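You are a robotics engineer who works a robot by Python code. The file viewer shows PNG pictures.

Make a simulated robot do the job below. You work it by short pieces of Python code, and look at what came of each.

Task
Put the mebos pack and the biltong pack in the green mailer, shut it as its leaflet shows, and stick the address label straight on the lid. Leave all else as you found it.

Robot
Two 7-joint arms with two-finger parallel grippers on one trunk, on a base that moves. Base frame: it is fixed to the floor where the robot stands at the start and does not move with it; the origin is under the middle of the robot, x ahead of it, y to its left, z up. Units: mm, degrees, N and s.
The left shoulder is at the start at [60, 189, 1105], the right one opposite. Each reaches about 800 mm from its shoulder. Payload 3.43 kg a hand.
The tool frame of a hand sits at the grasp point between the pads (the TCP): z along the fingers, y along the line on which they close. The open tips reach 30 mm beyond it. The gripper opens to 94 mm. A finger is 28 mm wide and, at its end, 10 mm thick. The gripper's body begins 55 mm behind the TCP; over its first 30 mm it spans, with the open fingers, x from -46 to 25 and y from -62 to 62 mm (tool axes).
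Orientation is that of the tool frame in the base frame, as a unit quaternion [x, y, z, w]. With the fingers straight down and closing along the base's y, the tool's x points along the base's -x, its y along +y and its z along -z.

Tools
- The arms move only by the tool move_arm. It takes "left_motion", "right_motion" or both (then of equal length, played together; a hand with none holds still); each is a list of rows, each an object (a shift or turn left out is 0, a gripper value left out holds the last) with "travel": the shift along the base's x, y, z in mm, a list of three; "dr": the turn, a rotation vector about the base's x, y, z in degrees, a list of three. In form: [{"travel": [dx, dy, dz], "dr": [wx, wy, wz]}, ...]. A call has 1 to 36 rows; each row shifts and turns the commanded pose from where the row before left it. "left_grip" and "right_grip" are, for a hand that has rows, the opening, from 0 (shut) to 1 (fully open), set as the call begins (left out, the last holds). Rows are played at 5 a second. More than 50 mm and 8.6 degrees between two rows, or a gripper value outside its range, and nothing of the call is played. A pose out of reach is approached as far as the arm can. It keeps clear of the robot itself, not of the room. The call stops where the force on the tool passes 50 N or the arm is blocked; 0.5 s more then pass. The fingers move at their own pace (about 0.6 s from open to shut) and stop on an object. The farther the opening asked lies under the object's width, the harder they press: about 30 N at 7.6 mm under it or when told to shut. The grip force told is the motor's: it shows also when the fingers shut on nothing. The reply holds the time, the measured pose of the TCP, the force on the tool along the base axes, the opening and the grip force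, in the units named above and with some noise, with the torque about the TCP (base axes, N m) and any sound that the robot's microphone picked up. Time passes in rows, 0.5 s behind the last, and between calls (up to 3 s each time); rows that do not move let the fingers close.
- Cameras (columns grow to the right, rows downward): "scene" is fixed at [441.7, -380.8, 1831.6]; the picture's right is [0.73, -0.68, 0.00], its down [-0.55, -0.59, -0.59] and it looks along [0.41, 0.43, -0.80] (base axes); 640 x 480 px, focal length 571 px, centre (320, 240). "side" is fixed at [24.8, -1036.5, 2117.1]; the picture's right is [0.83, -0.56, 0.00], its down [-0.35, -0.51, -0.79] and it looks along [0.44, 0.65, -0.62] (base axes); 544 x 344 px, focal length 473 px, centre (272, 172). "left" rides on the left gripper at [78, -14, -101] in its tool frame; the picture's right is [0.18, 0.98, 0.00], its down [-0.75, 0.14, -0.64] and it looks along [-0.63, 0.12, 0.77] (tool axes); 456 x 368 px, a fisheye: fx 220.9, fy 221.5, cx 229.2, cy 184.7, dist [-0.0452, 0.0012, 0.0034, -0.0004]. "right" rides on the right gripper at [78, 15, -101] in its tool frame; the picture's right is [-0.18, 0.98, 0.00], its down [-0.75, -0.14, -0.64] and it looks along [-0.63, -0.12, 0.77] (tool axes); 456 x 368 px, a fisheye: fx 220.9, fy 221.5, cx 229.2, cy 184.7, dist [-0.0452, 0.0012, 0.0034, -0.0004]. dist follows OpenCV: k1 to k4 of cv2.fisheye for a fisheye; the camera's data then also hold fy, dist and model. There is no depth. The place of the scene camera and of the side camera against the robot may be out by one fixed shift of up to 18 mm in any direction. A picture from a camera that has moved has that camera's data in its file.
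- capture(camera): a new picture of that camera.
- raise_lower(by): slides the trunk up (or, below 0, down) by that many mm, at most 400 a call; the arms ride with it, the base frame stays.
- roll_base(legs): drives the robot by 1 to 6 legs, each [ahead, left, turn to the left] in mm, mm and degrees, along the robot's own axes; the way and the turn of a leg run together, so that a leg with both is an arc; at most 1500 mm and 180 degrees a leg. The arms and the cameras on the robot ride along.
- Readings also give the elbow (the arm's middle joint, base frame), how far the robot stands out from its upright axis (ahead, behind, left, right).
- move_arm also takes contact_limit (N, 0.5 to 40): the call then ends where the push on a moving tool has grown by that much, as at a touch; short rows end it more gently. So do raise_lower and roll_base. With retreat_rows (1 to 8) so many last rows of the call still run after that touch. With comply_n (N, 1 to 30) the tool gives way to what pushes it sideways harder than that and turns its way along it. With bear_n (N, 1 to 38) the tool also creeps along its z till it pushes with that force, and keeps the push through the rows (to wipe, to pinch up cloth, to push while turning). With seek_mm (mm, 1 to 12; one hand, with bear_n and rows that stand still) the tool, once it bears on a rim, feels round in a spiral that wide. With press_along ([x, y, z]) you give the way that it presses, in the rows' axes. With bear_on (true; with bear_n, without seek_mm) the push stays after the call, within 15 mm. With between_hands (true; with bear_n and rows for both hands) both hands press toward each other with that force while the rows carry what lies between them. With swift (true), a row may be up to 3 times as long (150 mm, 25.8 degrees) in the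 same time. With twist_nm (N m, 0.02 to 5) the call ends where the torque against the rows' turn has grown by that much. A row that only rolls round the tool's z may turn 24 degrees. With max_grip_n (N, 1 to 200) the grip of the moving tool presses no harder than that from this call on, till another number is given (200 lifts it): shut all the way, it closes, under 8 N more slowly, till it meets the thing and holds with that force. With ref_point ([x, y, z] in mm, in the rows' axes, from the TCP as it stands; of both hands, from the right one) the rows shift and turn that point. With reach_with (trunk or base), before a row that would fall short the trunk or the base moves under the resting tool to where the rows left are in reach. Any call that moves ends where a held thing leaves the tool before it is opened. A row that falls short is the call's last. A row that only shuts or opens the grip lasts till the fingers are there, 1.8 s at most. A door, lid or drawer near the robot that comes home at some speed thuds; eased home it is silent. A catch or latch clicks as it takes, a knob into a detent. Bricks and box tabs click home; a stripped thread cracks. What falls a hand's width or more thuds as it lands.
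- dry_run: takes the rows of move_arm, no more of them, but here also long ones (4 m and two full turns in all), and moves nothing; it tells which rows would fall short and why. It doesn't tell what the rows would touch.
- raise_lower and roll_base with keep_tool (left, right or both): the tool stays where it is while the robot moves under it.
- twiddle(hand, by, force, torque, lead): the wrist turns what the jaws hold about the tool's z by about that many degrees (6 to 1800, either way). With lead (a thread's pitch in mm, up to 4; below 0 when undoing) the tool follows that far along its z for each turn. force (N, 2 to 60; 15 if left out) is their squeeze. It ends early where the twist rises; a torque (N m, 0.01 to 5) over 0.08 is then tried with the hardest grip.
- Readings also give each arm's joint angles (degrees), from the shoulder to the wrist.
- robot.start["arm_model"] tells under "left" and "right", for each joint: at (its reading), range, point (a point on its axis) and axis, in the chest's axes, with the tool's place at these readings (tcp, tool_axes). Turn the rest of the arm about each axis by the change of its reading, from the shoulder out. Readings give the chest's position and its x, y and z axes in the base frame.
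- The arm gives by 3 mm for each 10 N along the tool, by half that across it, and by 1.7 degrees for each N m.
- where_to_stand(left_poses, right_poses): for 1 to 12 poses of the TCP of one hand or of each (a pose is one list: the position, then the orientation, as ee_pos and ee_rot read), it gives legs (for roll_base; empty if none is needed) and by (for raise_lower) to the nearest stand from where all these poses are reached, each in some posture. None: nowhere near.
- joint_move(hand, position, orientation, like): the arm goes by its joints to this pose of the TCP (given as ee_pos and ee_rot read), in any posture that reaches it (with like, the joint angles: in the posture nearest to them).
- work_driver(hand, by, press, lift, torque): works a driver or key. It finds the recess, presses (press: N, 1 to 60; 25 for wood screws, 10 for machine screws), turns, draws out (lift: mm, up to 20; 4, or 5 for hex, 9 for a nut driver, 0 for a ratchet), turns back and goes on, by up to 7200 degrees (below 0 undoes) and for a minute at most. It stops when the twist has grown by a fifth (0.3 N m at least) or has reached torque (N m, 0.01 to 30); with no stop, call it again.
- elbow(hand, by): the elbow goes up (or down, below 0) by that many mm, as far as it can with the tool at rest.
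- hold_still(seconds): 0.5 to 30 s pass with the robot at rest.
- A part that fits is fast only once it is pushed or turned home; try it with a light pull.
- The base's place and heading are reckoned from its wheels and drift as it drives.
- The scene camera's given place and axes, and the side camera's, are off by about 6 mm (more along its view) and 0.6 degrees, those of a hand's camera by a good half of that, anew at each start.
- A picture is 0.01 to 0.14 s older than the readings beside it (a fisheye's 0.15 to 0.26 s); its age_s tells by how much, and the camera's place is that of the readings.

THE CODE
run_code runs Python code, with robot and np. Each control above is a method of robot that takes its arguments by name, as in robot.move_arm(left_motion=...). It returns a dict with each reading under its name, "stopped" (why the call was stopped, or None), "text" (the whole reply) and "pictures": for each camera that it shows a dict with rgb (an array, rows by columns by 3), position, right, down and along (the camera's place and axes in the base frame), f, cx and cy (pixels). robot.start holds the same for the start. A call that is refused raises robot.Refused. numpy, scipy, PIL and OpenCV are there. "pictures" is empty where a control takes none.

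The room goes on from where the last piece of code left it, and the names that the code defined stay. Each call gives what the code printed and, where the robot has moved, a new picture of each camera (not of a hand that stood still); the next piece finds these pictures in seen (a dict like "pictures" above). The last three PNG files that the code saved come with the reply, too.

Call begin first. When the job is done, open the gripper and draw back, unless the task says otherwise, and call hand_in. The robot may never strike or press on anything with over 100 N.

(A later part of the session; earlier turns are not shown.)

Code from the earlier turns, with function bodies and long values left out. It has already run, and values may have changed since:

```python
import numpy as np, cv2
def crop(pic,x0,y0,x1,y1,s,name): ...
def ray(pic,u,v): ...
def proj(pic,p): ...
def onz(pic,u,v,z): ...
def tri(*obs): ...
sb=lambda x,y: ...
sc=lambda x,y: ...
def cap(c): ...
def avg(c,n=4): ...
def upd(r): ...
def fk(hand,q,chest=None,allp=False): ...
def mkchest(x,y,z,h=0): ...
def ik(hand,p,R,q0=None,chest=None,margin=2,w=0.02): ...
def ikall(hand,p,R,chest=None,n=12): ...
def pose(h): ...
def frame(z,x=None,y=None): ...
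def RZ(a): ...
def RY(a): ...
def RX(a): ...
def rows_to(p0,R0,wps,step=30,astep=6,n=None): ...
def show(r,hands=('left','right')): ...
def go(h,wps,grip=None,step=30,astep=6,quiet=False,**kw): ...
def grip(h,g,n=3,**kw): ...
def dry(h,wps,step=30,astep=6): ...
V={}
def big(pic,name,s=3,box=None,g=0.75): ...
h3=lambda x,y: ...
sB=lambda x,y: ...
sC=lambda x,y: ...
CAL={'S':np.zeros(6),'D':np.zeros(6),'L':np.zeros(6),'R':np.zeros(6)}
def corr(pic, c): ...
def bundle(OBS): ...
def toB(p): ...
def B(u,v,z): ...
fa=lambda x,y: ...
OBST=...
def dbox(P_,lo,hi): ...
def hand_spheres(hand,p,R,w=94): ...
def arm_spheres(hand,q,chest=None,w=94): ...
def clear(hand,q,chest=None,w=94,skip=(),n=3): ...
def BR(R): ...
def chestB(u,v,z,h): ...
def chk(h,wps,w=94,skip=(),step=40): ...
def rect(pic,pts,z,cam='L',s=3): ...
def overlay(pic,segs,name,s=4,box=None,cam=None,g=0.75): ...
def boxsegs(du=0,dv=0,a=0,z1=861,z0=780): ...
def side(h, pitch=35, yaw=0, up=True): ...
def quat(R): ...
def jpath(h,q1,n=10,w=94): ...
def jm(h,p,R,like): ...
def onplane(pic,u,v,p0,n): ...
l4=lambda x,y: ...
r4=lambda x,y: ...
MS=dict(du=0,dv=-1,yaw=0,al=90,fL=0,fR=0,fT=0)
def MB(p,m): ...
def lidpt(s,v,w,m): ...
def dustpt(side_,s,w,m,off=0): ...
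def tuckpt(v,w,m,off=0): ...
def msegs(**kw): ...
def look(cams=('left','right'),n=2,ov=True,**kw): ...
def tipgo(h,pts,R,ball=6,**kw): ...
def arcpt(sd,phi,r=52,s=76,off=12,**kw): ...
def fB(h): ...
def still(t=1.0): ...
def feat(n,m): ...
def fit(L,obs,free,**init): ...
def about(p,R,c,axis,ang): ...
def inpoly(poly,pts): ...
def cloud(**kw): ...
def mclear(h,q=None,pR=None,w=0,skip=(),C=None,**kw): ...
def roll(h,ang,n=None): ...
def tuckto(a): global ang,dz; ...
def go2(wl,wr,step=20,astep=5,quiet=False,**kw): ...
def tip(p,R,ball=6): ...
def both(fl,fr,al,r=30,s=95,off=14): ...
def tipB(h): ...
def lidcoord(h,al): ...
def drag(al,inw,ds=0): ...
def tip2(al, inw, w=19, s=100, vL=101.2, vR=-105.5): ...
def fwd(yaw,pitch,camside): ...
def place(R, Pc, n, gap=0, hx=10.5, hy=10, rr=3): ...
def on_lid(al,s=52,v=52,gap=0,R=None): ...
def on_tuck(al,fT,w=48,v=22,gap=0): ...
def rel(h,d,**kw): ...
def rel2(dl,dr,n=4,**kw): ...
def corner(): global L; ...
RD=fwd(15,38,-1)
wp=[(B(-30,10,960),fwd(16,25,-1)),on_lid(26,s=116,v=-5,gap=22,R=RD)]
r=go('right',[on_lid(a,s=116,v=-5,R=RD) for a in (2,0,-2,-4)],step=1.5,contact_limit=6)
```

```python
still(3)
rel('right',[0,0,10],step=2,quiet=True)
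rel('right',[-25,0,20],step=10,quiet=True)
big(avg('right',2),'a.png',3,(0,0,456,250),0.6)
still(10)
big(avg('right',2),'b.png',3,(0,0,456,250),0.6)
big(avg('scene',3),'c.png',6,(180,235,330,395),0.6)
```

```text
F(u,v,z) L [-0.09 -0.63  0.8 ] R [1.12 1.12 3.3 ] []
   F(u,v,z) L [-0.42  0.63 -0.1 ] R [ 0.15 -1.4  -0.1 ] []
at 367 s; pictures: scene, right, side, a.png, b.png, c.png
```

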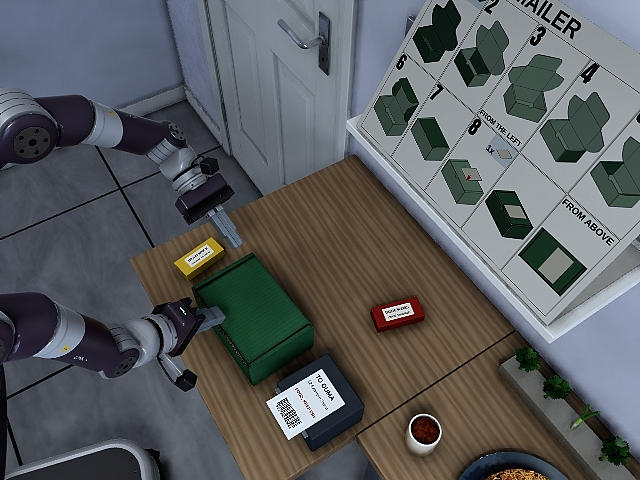

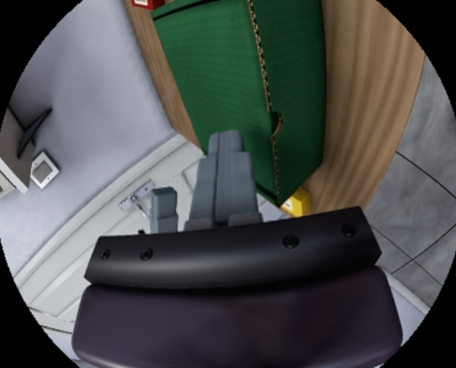

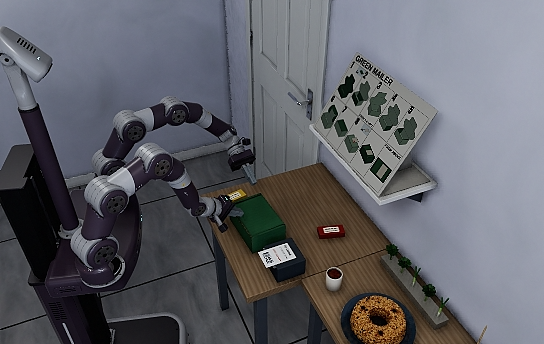

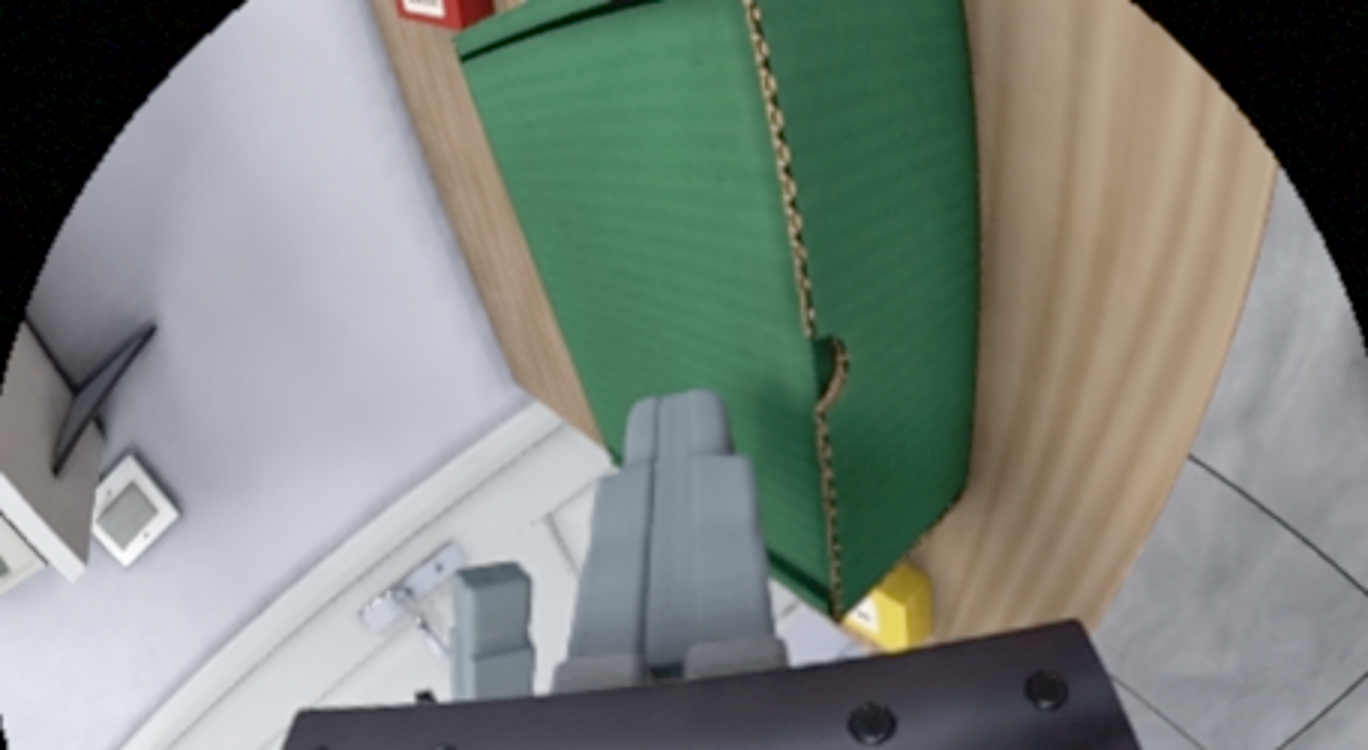

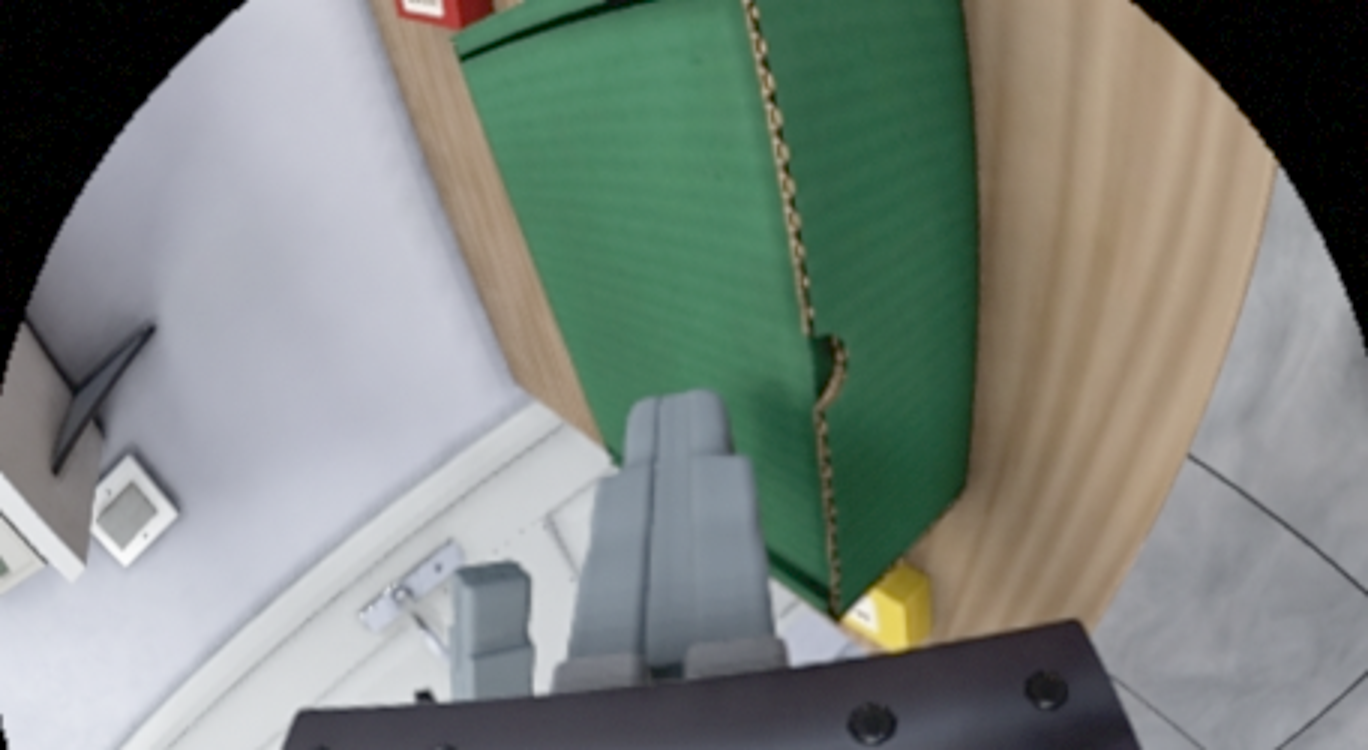

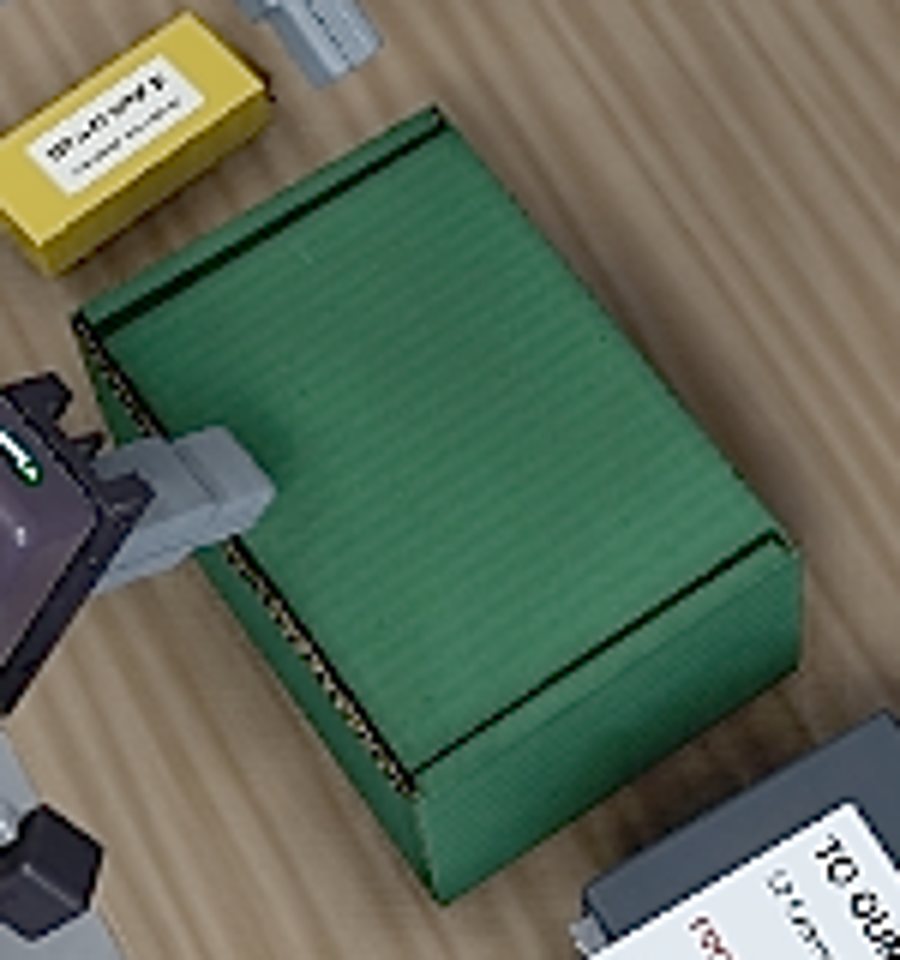

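```python
pr=avg('right',3); pl=avg('left',3)
big(pr,'a.png',8,(170,115,280,235),0.7); big(pl,'b.png',8,(175,110,285,230),0.7)
def totool(h,pic,uv,x,cal=None):
    p,R=pose(h); c=corr(pic,CAL[h[0].upper()] if cal is None else cal)
    return R.T@(onplane(c,*uv,p+R[:,0]*x,R[:,0])-p)
for h,pic,pts in (('right',pr,[((660,399),10.5),((655,462),14),((645,650),14)]),('left',pl,[((709,395),10.5),((711,462),14),((716,625),14)])):
    for xy,x in pts: print(h,xy,totool(h,pic,h3(*xy),x),totool(h,pic,h3(*xy),x,np.zeros(6)))
```

```text
right (660, 399) [10.5  -5.33 39.77] [10.5  -4.73 40.01]
right (655, 462) [14.   -4.25  6.88] [14.   -3.68  6.39]
right (645, 650) [ 14.    -3.71 -38.23] [ 14.    -3.17 -40.1 ]
left (709, 395) [10.5   1.53 34.86] [10.5   2.   37.22]
left (711, 462) [14.    0.39 -0.8 ] [14.    0.74  1.65]
left (716, 625) [ 14.     0.14 -42.5 ] [ 14.     0.35 -39.65]
at 367 s; pictures: a.png, b.png
```

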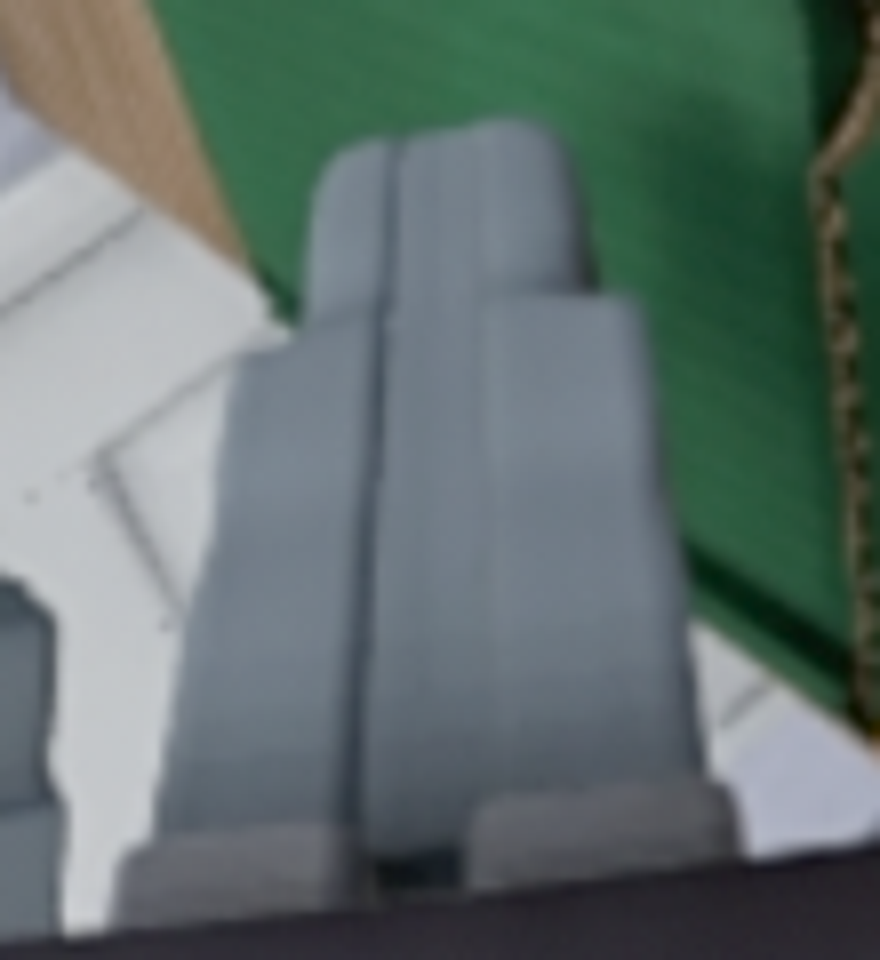

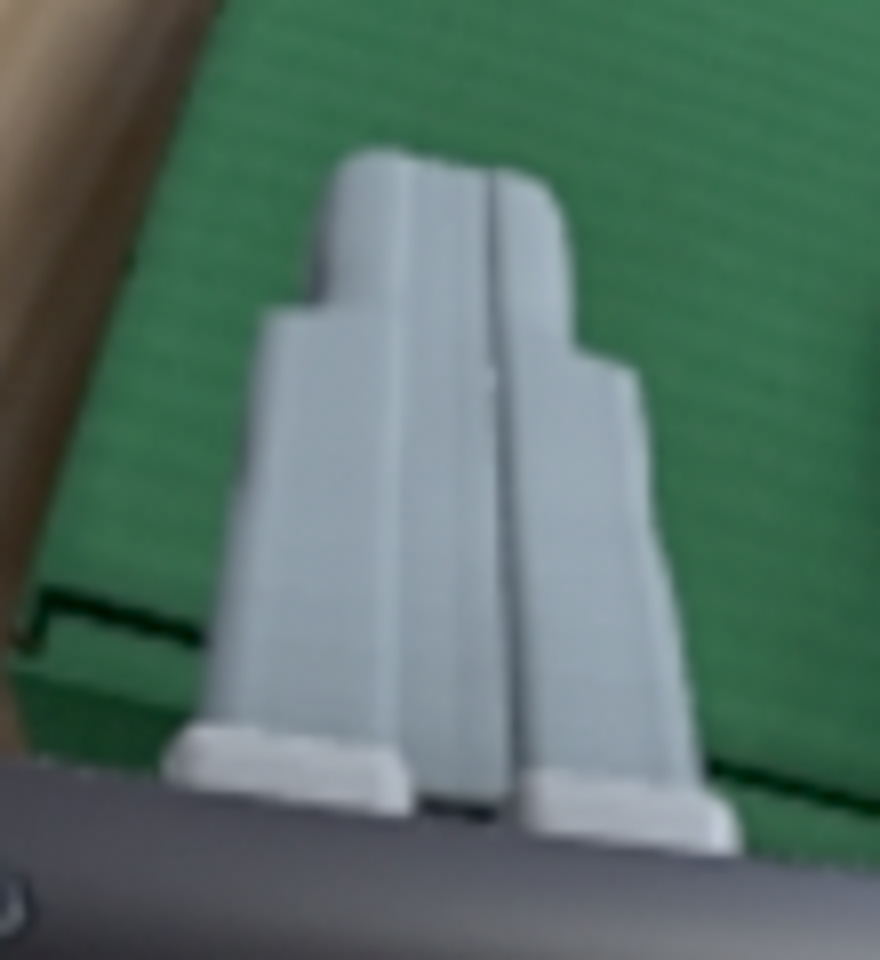

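```python
ML=np.array([[0.18,0.98,0],[-0.75,0.14,-0.64],[-0.63,0.12,0.77]]); MR=np.array([[-0.18,0.98,0],[-0.75,-0.14,-0.64],[-0.63,-0.12,0.77]])
CAL['L'][:3]+=ML@np.array([0,2.4,1.0]); CAL['R'][:3]+=MR@np.array([0,1.3,-2.5])
MS.update(al=-1,fT=89)
OBST['box']=([20,-112,778],[170,112,865])
RG=fwd(0,0,-1)
wp=[(B(-40,-60,940),fwd(8,20,-1)),(B(-50,-205,900),RG)]
chk('right',wp,40); dry('right',wp+[(B(-30,-211,853),RG),(B(20,-211,853),RG)])
go('right',wp,step=25,grip=0.4)
go('left',(B(130,130,1010),side('left',35,5)),step=25)
V['R20']=avg('right',3); big(V['R20'],'a.png',3,(0,0,456,250),0.7)
go('right',(B(-25,-205,858),RG),step=15)
V['R21']=avg('right',3); big(V['R21'],'b.png',3,(0,0,456,250),0.7)
V['L21']=avg('left',3); big(V['L21'],'c.png',3,(0,0,456,250),0.7)
```

```text
worst (27, 'box', 'hand', array([-10., -27., 925.])) end q [  -7.4   37.3   63.7   90.8   -8.2 -101.7  -91.6]
every row is in reach
t=369.3 stopped=None
 right p=[521.3 -81.3 900.7] z=[ 0.98 -0.18 -0.01] x=[-0.18 -0.98 -0.  ] F=[-0.1, -0.6, 0.5] w=37.8 gf=0.0 q=[-7.7, 36.9, 63.6, 91.0, -8.1, -101.3, -91.5]
t=370.4 stopped=None
 left p=[ 757.9  216.3 1011.1] z=[-0.08 -0.81 -0.58] x=[-0.05 -0.57  0.82] F=[0.0, 0.0, 1.3] w=0.0 gf=21.0 q=[27.8, 39.6, 29.4, 55.8, -123.4, -76.0, -123.1]
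t=371.6 stopped=None
 right p=[545.8 -87.  857.9] z=[ 0.98 -0.18 -0.  ] x=[-0.18 -0.98 -0.  ] F=[-0.7, 0.4, -0.2] w=37.8 gf=0.2 q=[-8.3, 48.2, 61.1, 79.6, -7.4, -99.0, -91.0]
at 372 s; pictures: scene, right, left, side, a.png, b.png, c.png
```

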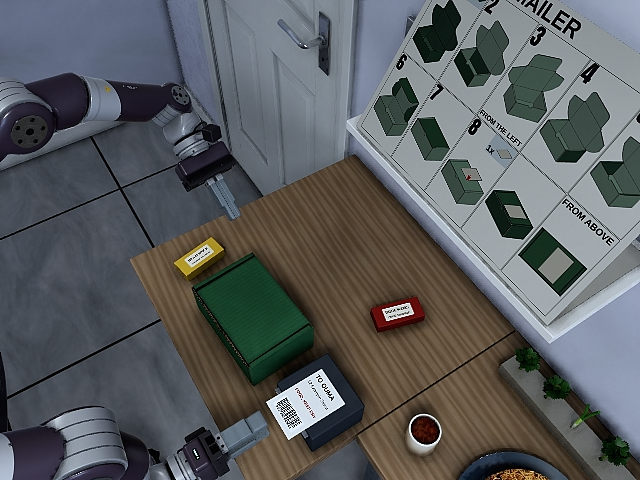

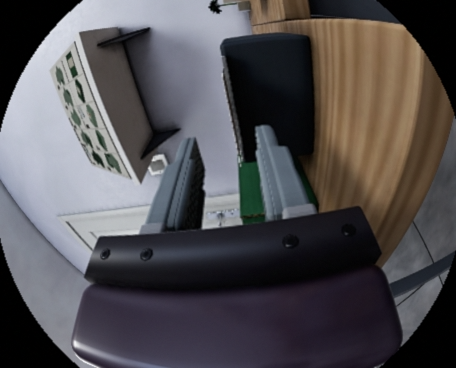

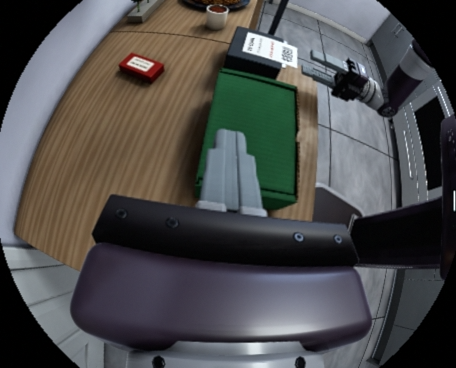

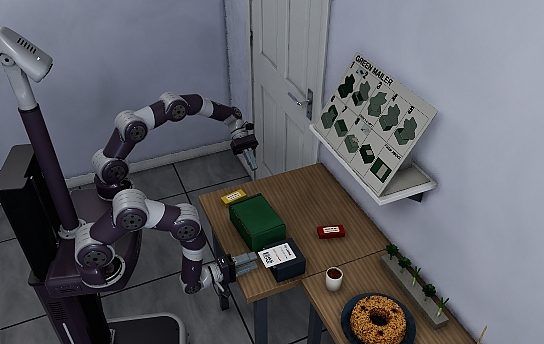

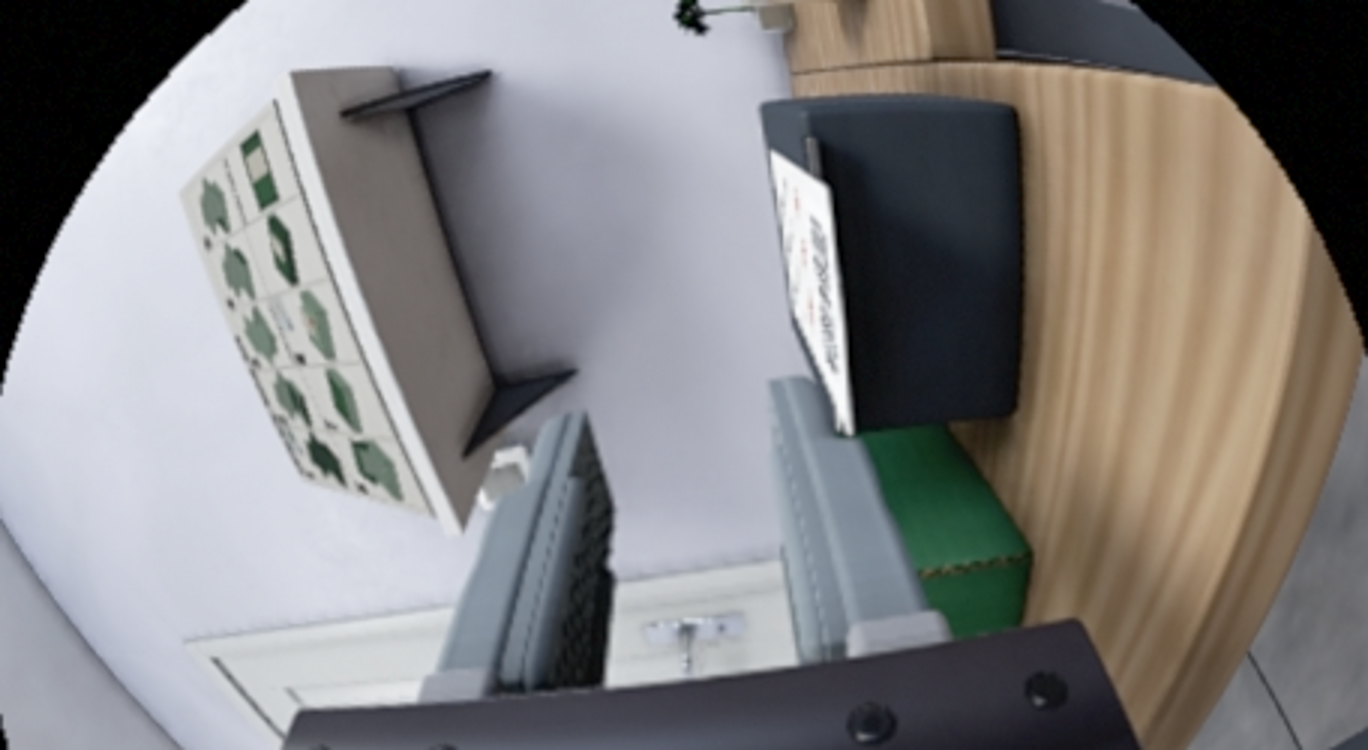

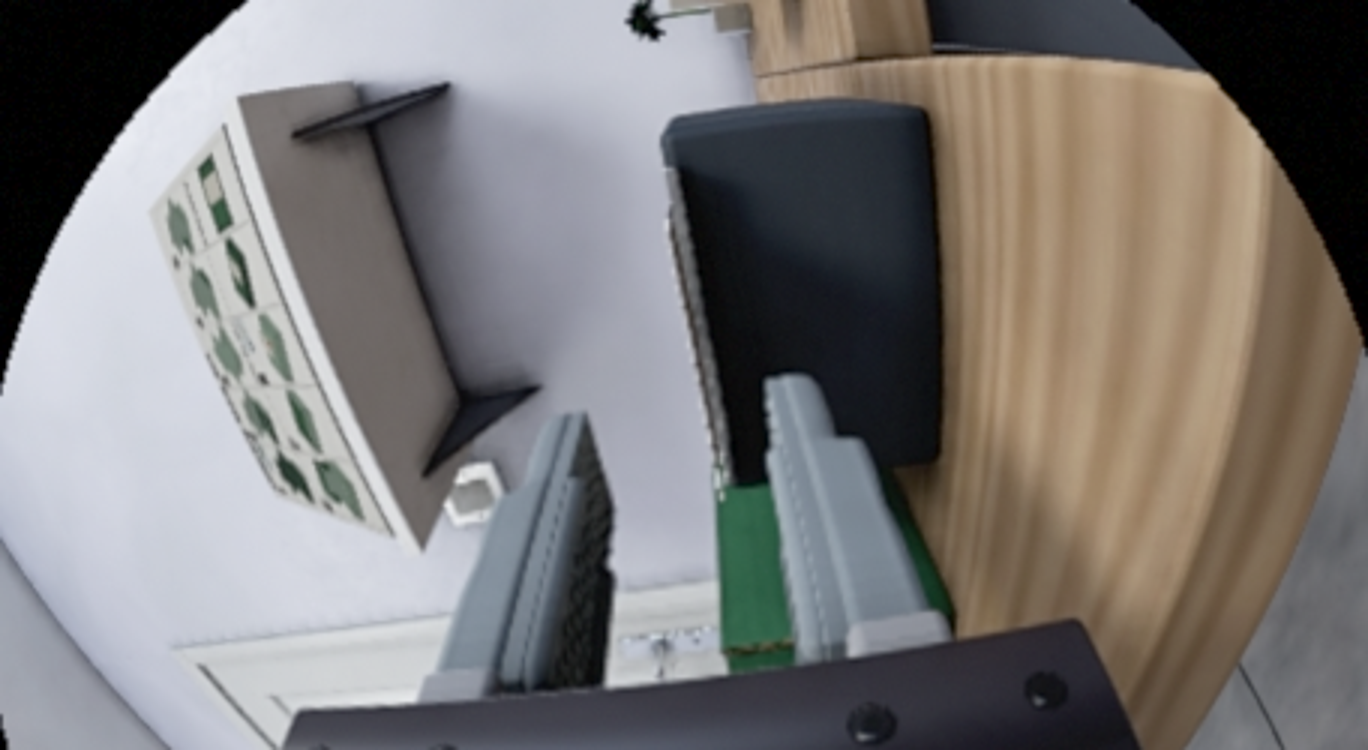

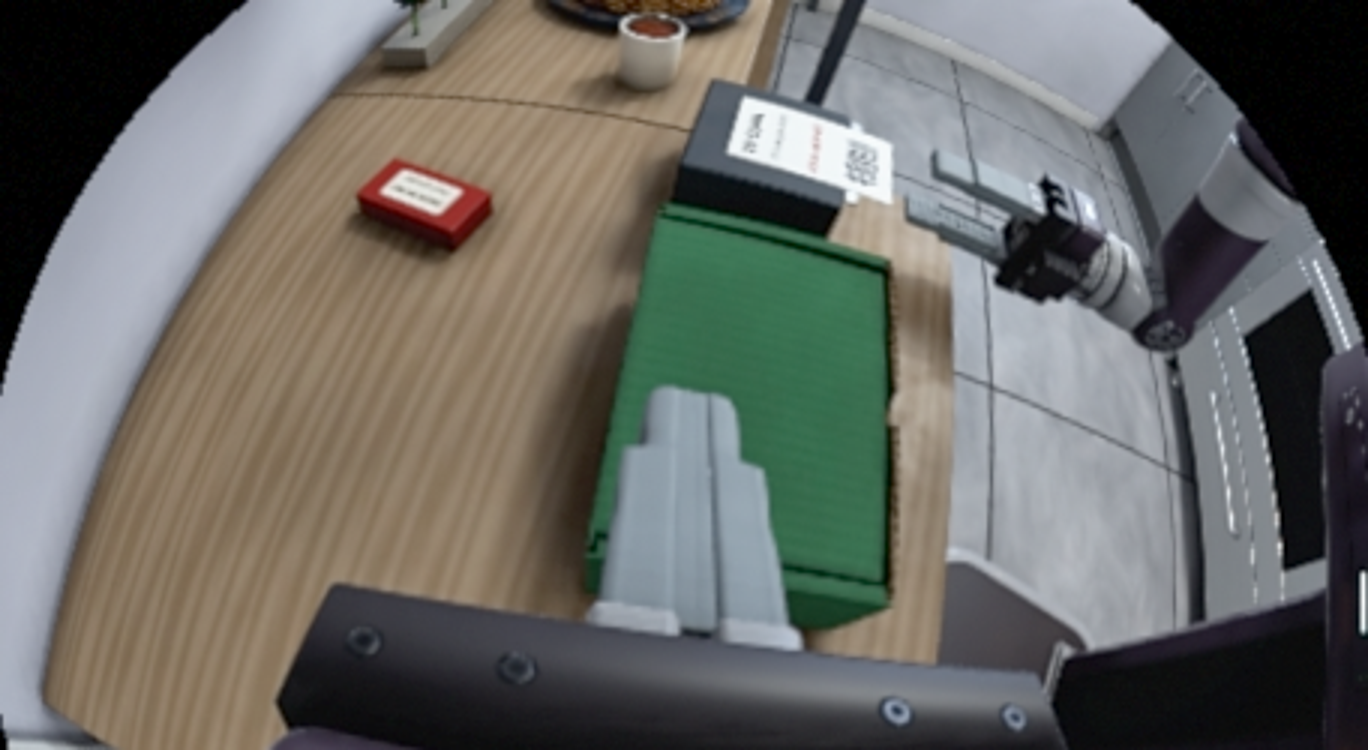

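```python
cR20=corr(V['R20'],CAL['R']); cR21=corr(V['R21'],CAL['R']); cL21=corr(V['L21'],CAL['L'])
for n,obs in {'FR':[(cR20,*h3(829,188)),(cR21,*h3(670,213)),(cL21,*h3(892,143))],'FL':[(cR20,*h3(854,433)),(cR21,*h3(722,497)),(cL21,*h3(892,203))],'BR':[(cR20,*h3(771,151)),(cL21,*h3(744,97))],'lipR':[(cR20,*h3(818,140)),(cR21,*h3(676,168)),(cL21,*h3(863,126))]}.items():
    p,e=tri(*obs); print(n,toB(p),e, toB(tri(*obs[:2])[0]))
print([toB(onz(cL21,*h3(*k),852)).round(1) for k in [(892,143),(892,203),(727,155),(744,97),(857,201)]])
p,R=pose('right'); print(toB(p),R)
```

```text
FR [  25.88 -252.97  851.7 ] [2.5, 2.7, 2.3] [  36.77 -251.9   852.  ]
FL [  27.27 -174.65  852.9 ] [0.5, 0.8, 0.7] [  30.14 -173.11  853.  ]
BR [ 139.5  -251.18  853.2 ] [2.6, 2.6] [ 139.5  -251.18  853.2 ]
lipR [  48.5  -263.28  849.5 ] [1.4, 0.7, 1.0] [  57.75 -262.72  849.3 ]
[array([  26.1, -248.6,  852. ]), array([  26.6, -174.9,  852. ]), array([ 139.5, -171.9,  852. ]), array([ 139.1, -248.4,  852. ]), array([  51.3, -163.8,  852. ])]
[ -24.   -205.64  857.9 ] [[-0.18 -0.    0.98]
 [-0.98  0.   -0.18]
 [-0.   -1.   -0.  ]]
at 372 s; pictures: none, as the robot has not moved
```

```python
go('right',(B(-20,-211.5,852.5),RG),step=5,grip=0.26)
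r=go('right',(B(17,-211.5,852.5),RG),step=3,contact_limit=3)
print(toB(pose('right')[0]))
big(avg('right',3),'a.png',6,(150,70,310,240),0.7); big(avg('scene',3),'b.png',7,(220,345,370,470),0.7); big(avg('left',3),'c.png',7,(220,15,360,110),0.7)
```

```text
t=372.5 stopped=None
 right p=[547.7 -93.5 852.3] z=[ 0.98 -0.18 -0.  ] x=[-0.18 -0.98  0.  ] F=[0.3, 0.6, 0.1] w=24.1 gf=0.1 q=[-7.0, 49.4, 60.5, 78.4, -8.7, -98.2, -91.2]
t=375.6 stopped=None
 right p=[585.6 -97.9 852.6] z=[ 0.98 -0.18  0.  ] x=[-0.18 -0.98 -0.  ] F=[-0.1, -0.4, 0.1] w=24.1 gf=0.0 q=[-8.7, 52.5, 56.1, 73.3, -6.4, -92.3, -90.1]
[  17.1  -209.23  852.6 ]
at 376 s; pictures: scene, right, side, a.png, b.png, c.png
```

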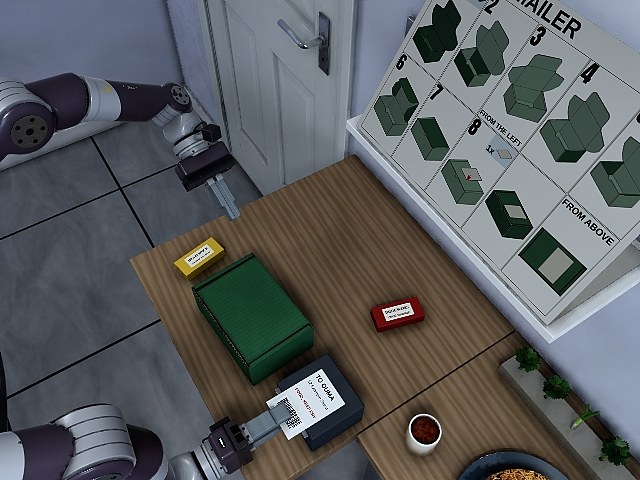

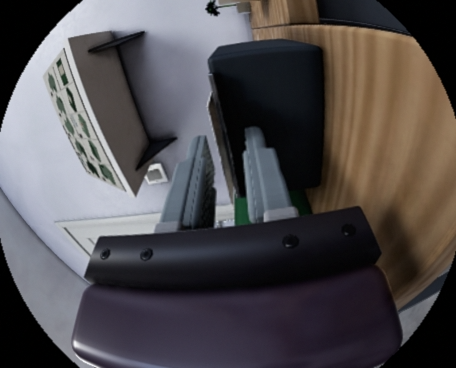

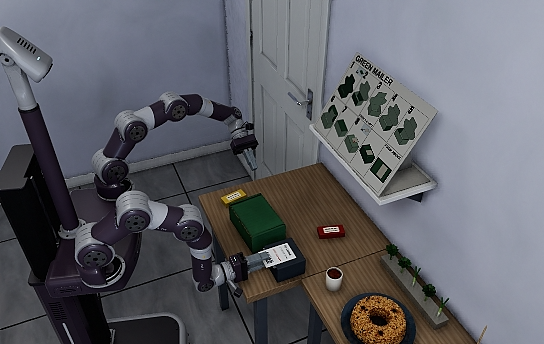

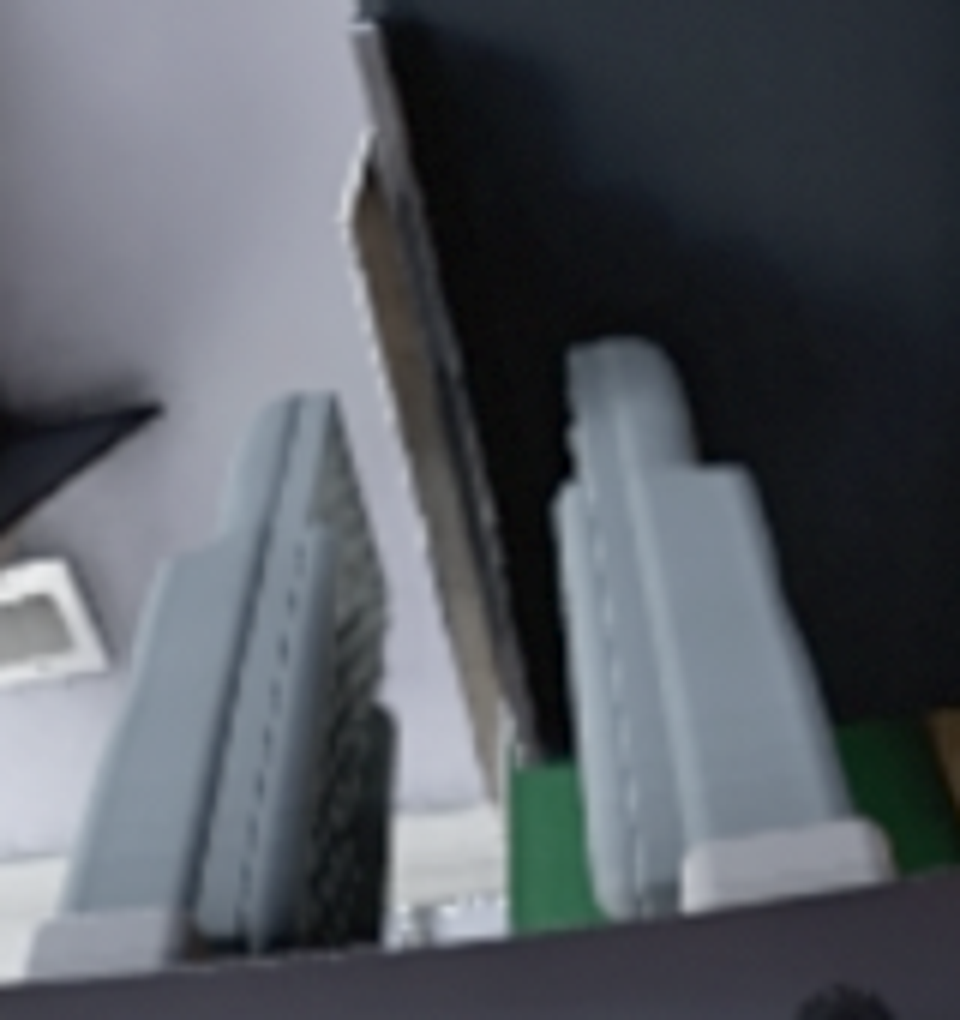

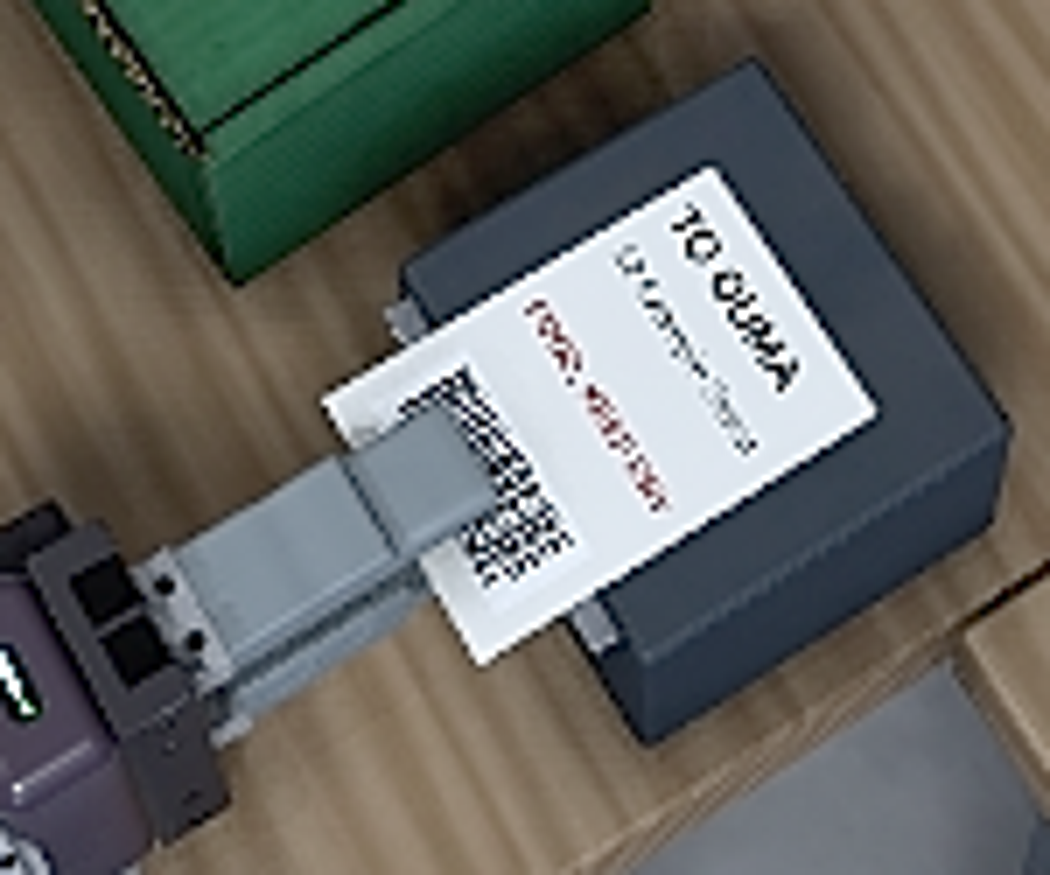

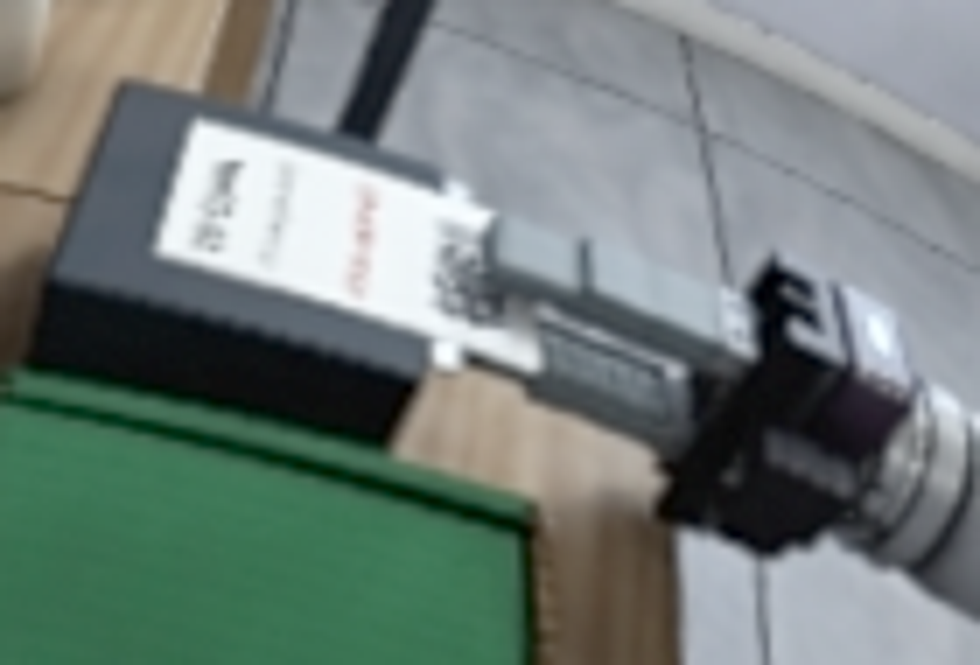

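```python
print(MS)
for h in ('left','right'):
    p_,R_=pose(h); print(h,toB(p_)); print(np.round(R_,3))
pr=cap('right'); pl=cap('left'); ps=cap('scene')
big(pr,'a.png',2); big(pl,'b.png',2); big(ps,'c.png',2)
```

```text
{'du': 26, 'dv': 1, 'yaw': 4, 'al': -1, 'fL': 89, 'fR': 89, 'fT': 89}
left [ 128.64  130.45 1010.4 ]
[[-0.05 -1.   -0.08]
 [-0.57  0.09 -0.81]
 [ 0.82  0.   -0.57]]
right [  17.1  -209.23  852.6 ]
[[-0.18  0.    0.98]
 [-0.98  0.   -0.18]
 [-0.   -1.    0.  ]]
at 376 s; pictures: a.png, b.png, c.png
```

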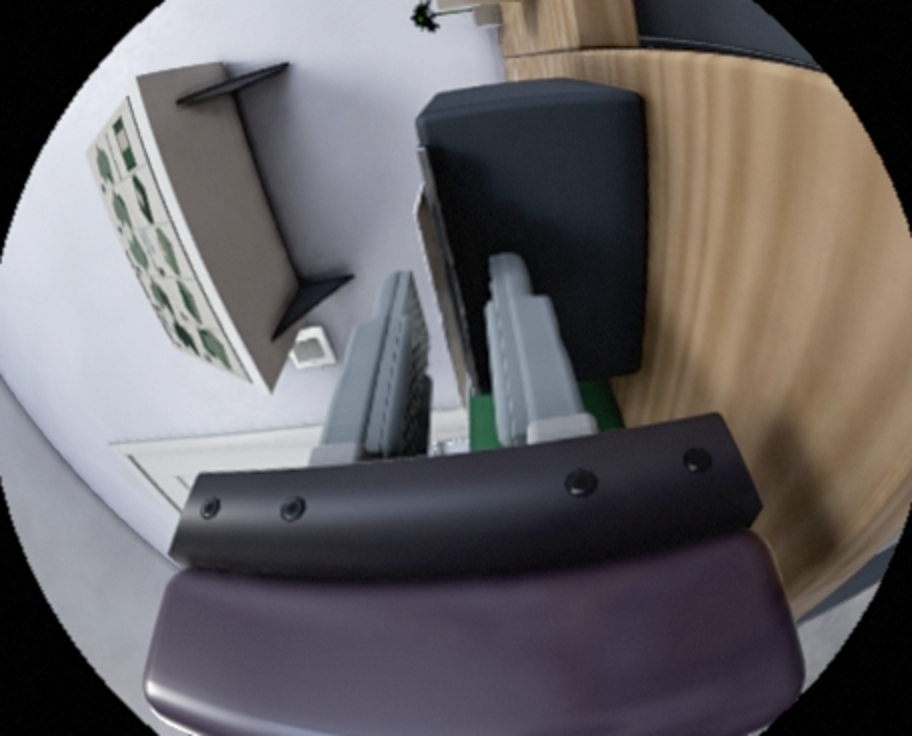

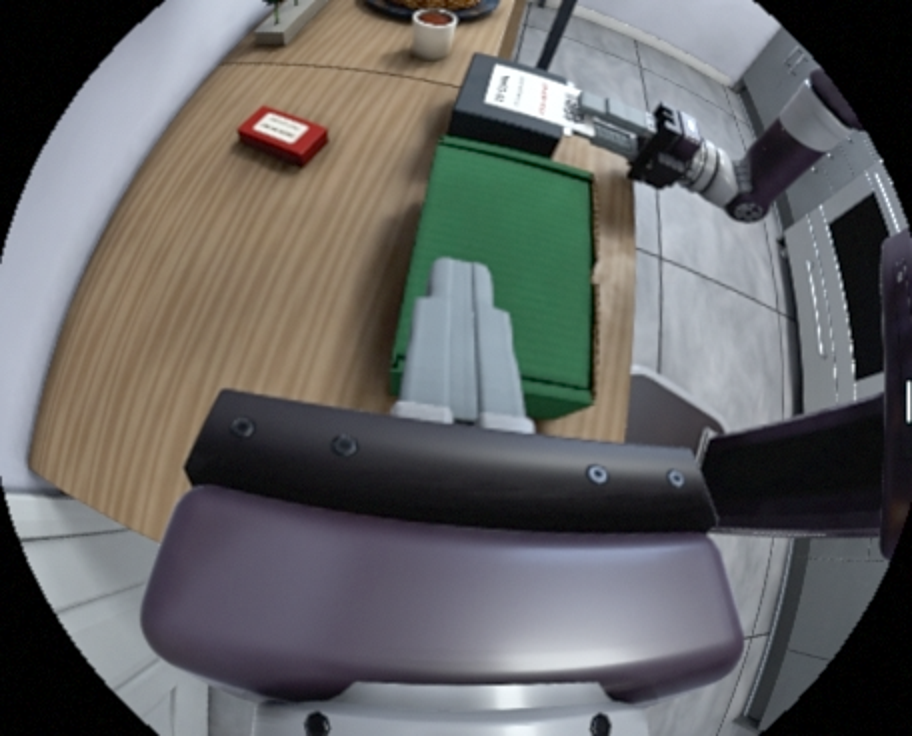

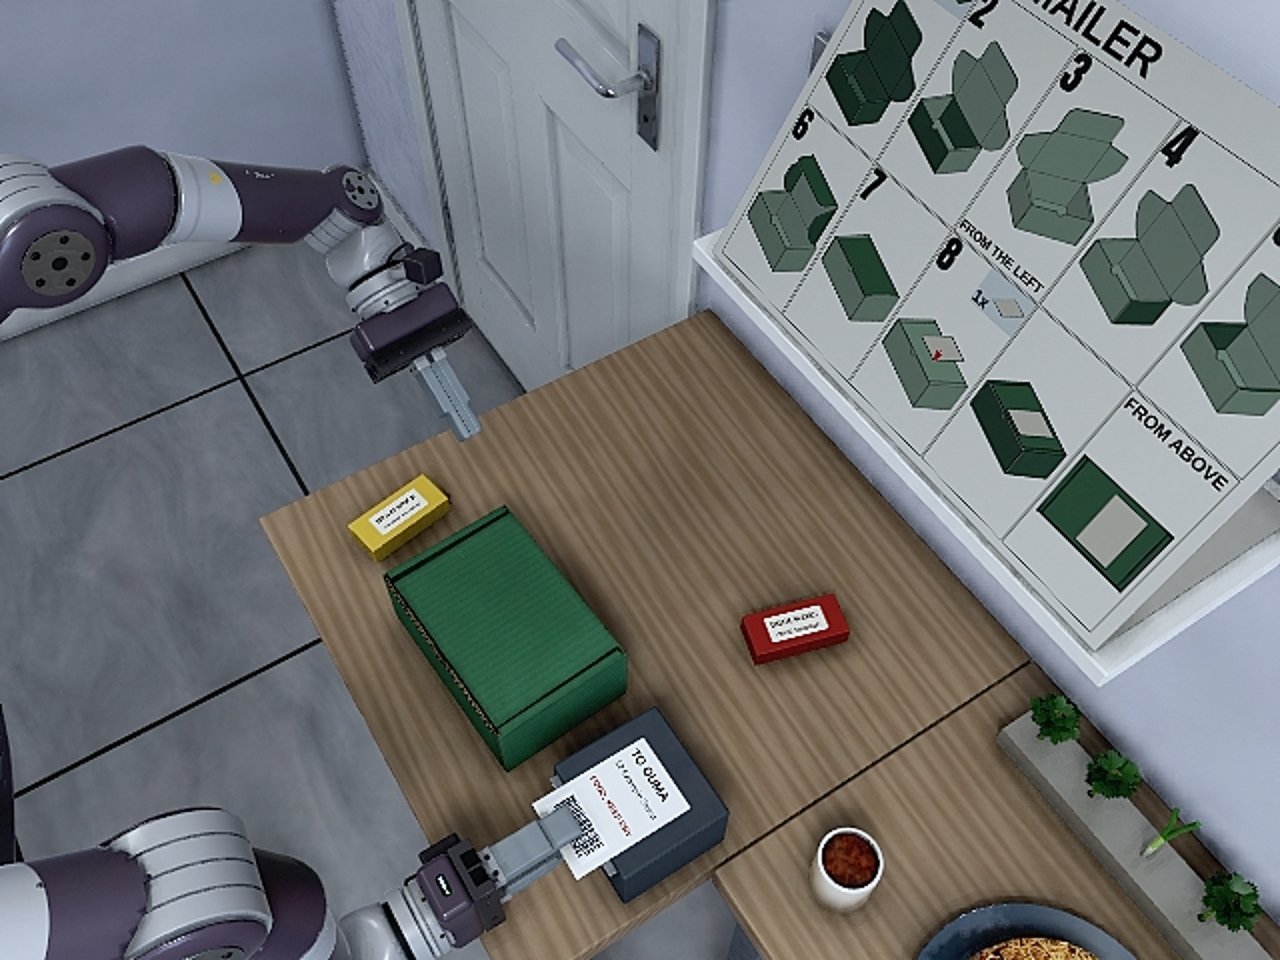

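```python
still(1.0)
r=grip('right',0.10,3)
still(0.6)
pr=cap('right'); big(pr,'a.png',4,(130,60,330,240))
r=grip('right',0.0,4)
still(1.0)
pr=cap('right'); big(pr,'b.png',4,(130,60,330,240))
ps=avg('scene',2); big(ps,'c.png',5,(220,330,400,470))
```

```text
F(u,v,z) L [-0.18 -0.13  0.  ] R [ 0.4  -0.54 -1.4 ] []
t=377.5 stopped=None
 right p=[585.5 -97.9 852.6] z=[ 0.98 -0.19  0.  ] x=[-0.19 -0.98 -0.  ] F=[0.4, -0.5, -0.7] w=9.8 gf=0.1 q=[-8.7, 52.4, 56.1, 73.4, -6.4, -92.2, -90.2]
   F(u,v,z) L [-0.13  0.18 -0.3 ] R [-0.3  -0.56  0.6 ] []
t=379.3 stopped=None
 right p=[586.2 -98.9 854.4] z=[ 0.98 -0.19  0.02] x=[-0.19 -0.98 -0.  ] F=[-0.8, 0.4, 6.3] w=0.0 gf=28.7 q=[-8.7, 52.6, 56.1, 73.0, -6.3, -92.6, -90.1]
   F(u,v,z) L [ 0.25 -0.26  0.1 ] R [-0.4  -0.58  5.9 ] []
at 380 s; pictures: scene, right, side, a.png, b.png, c.png
```

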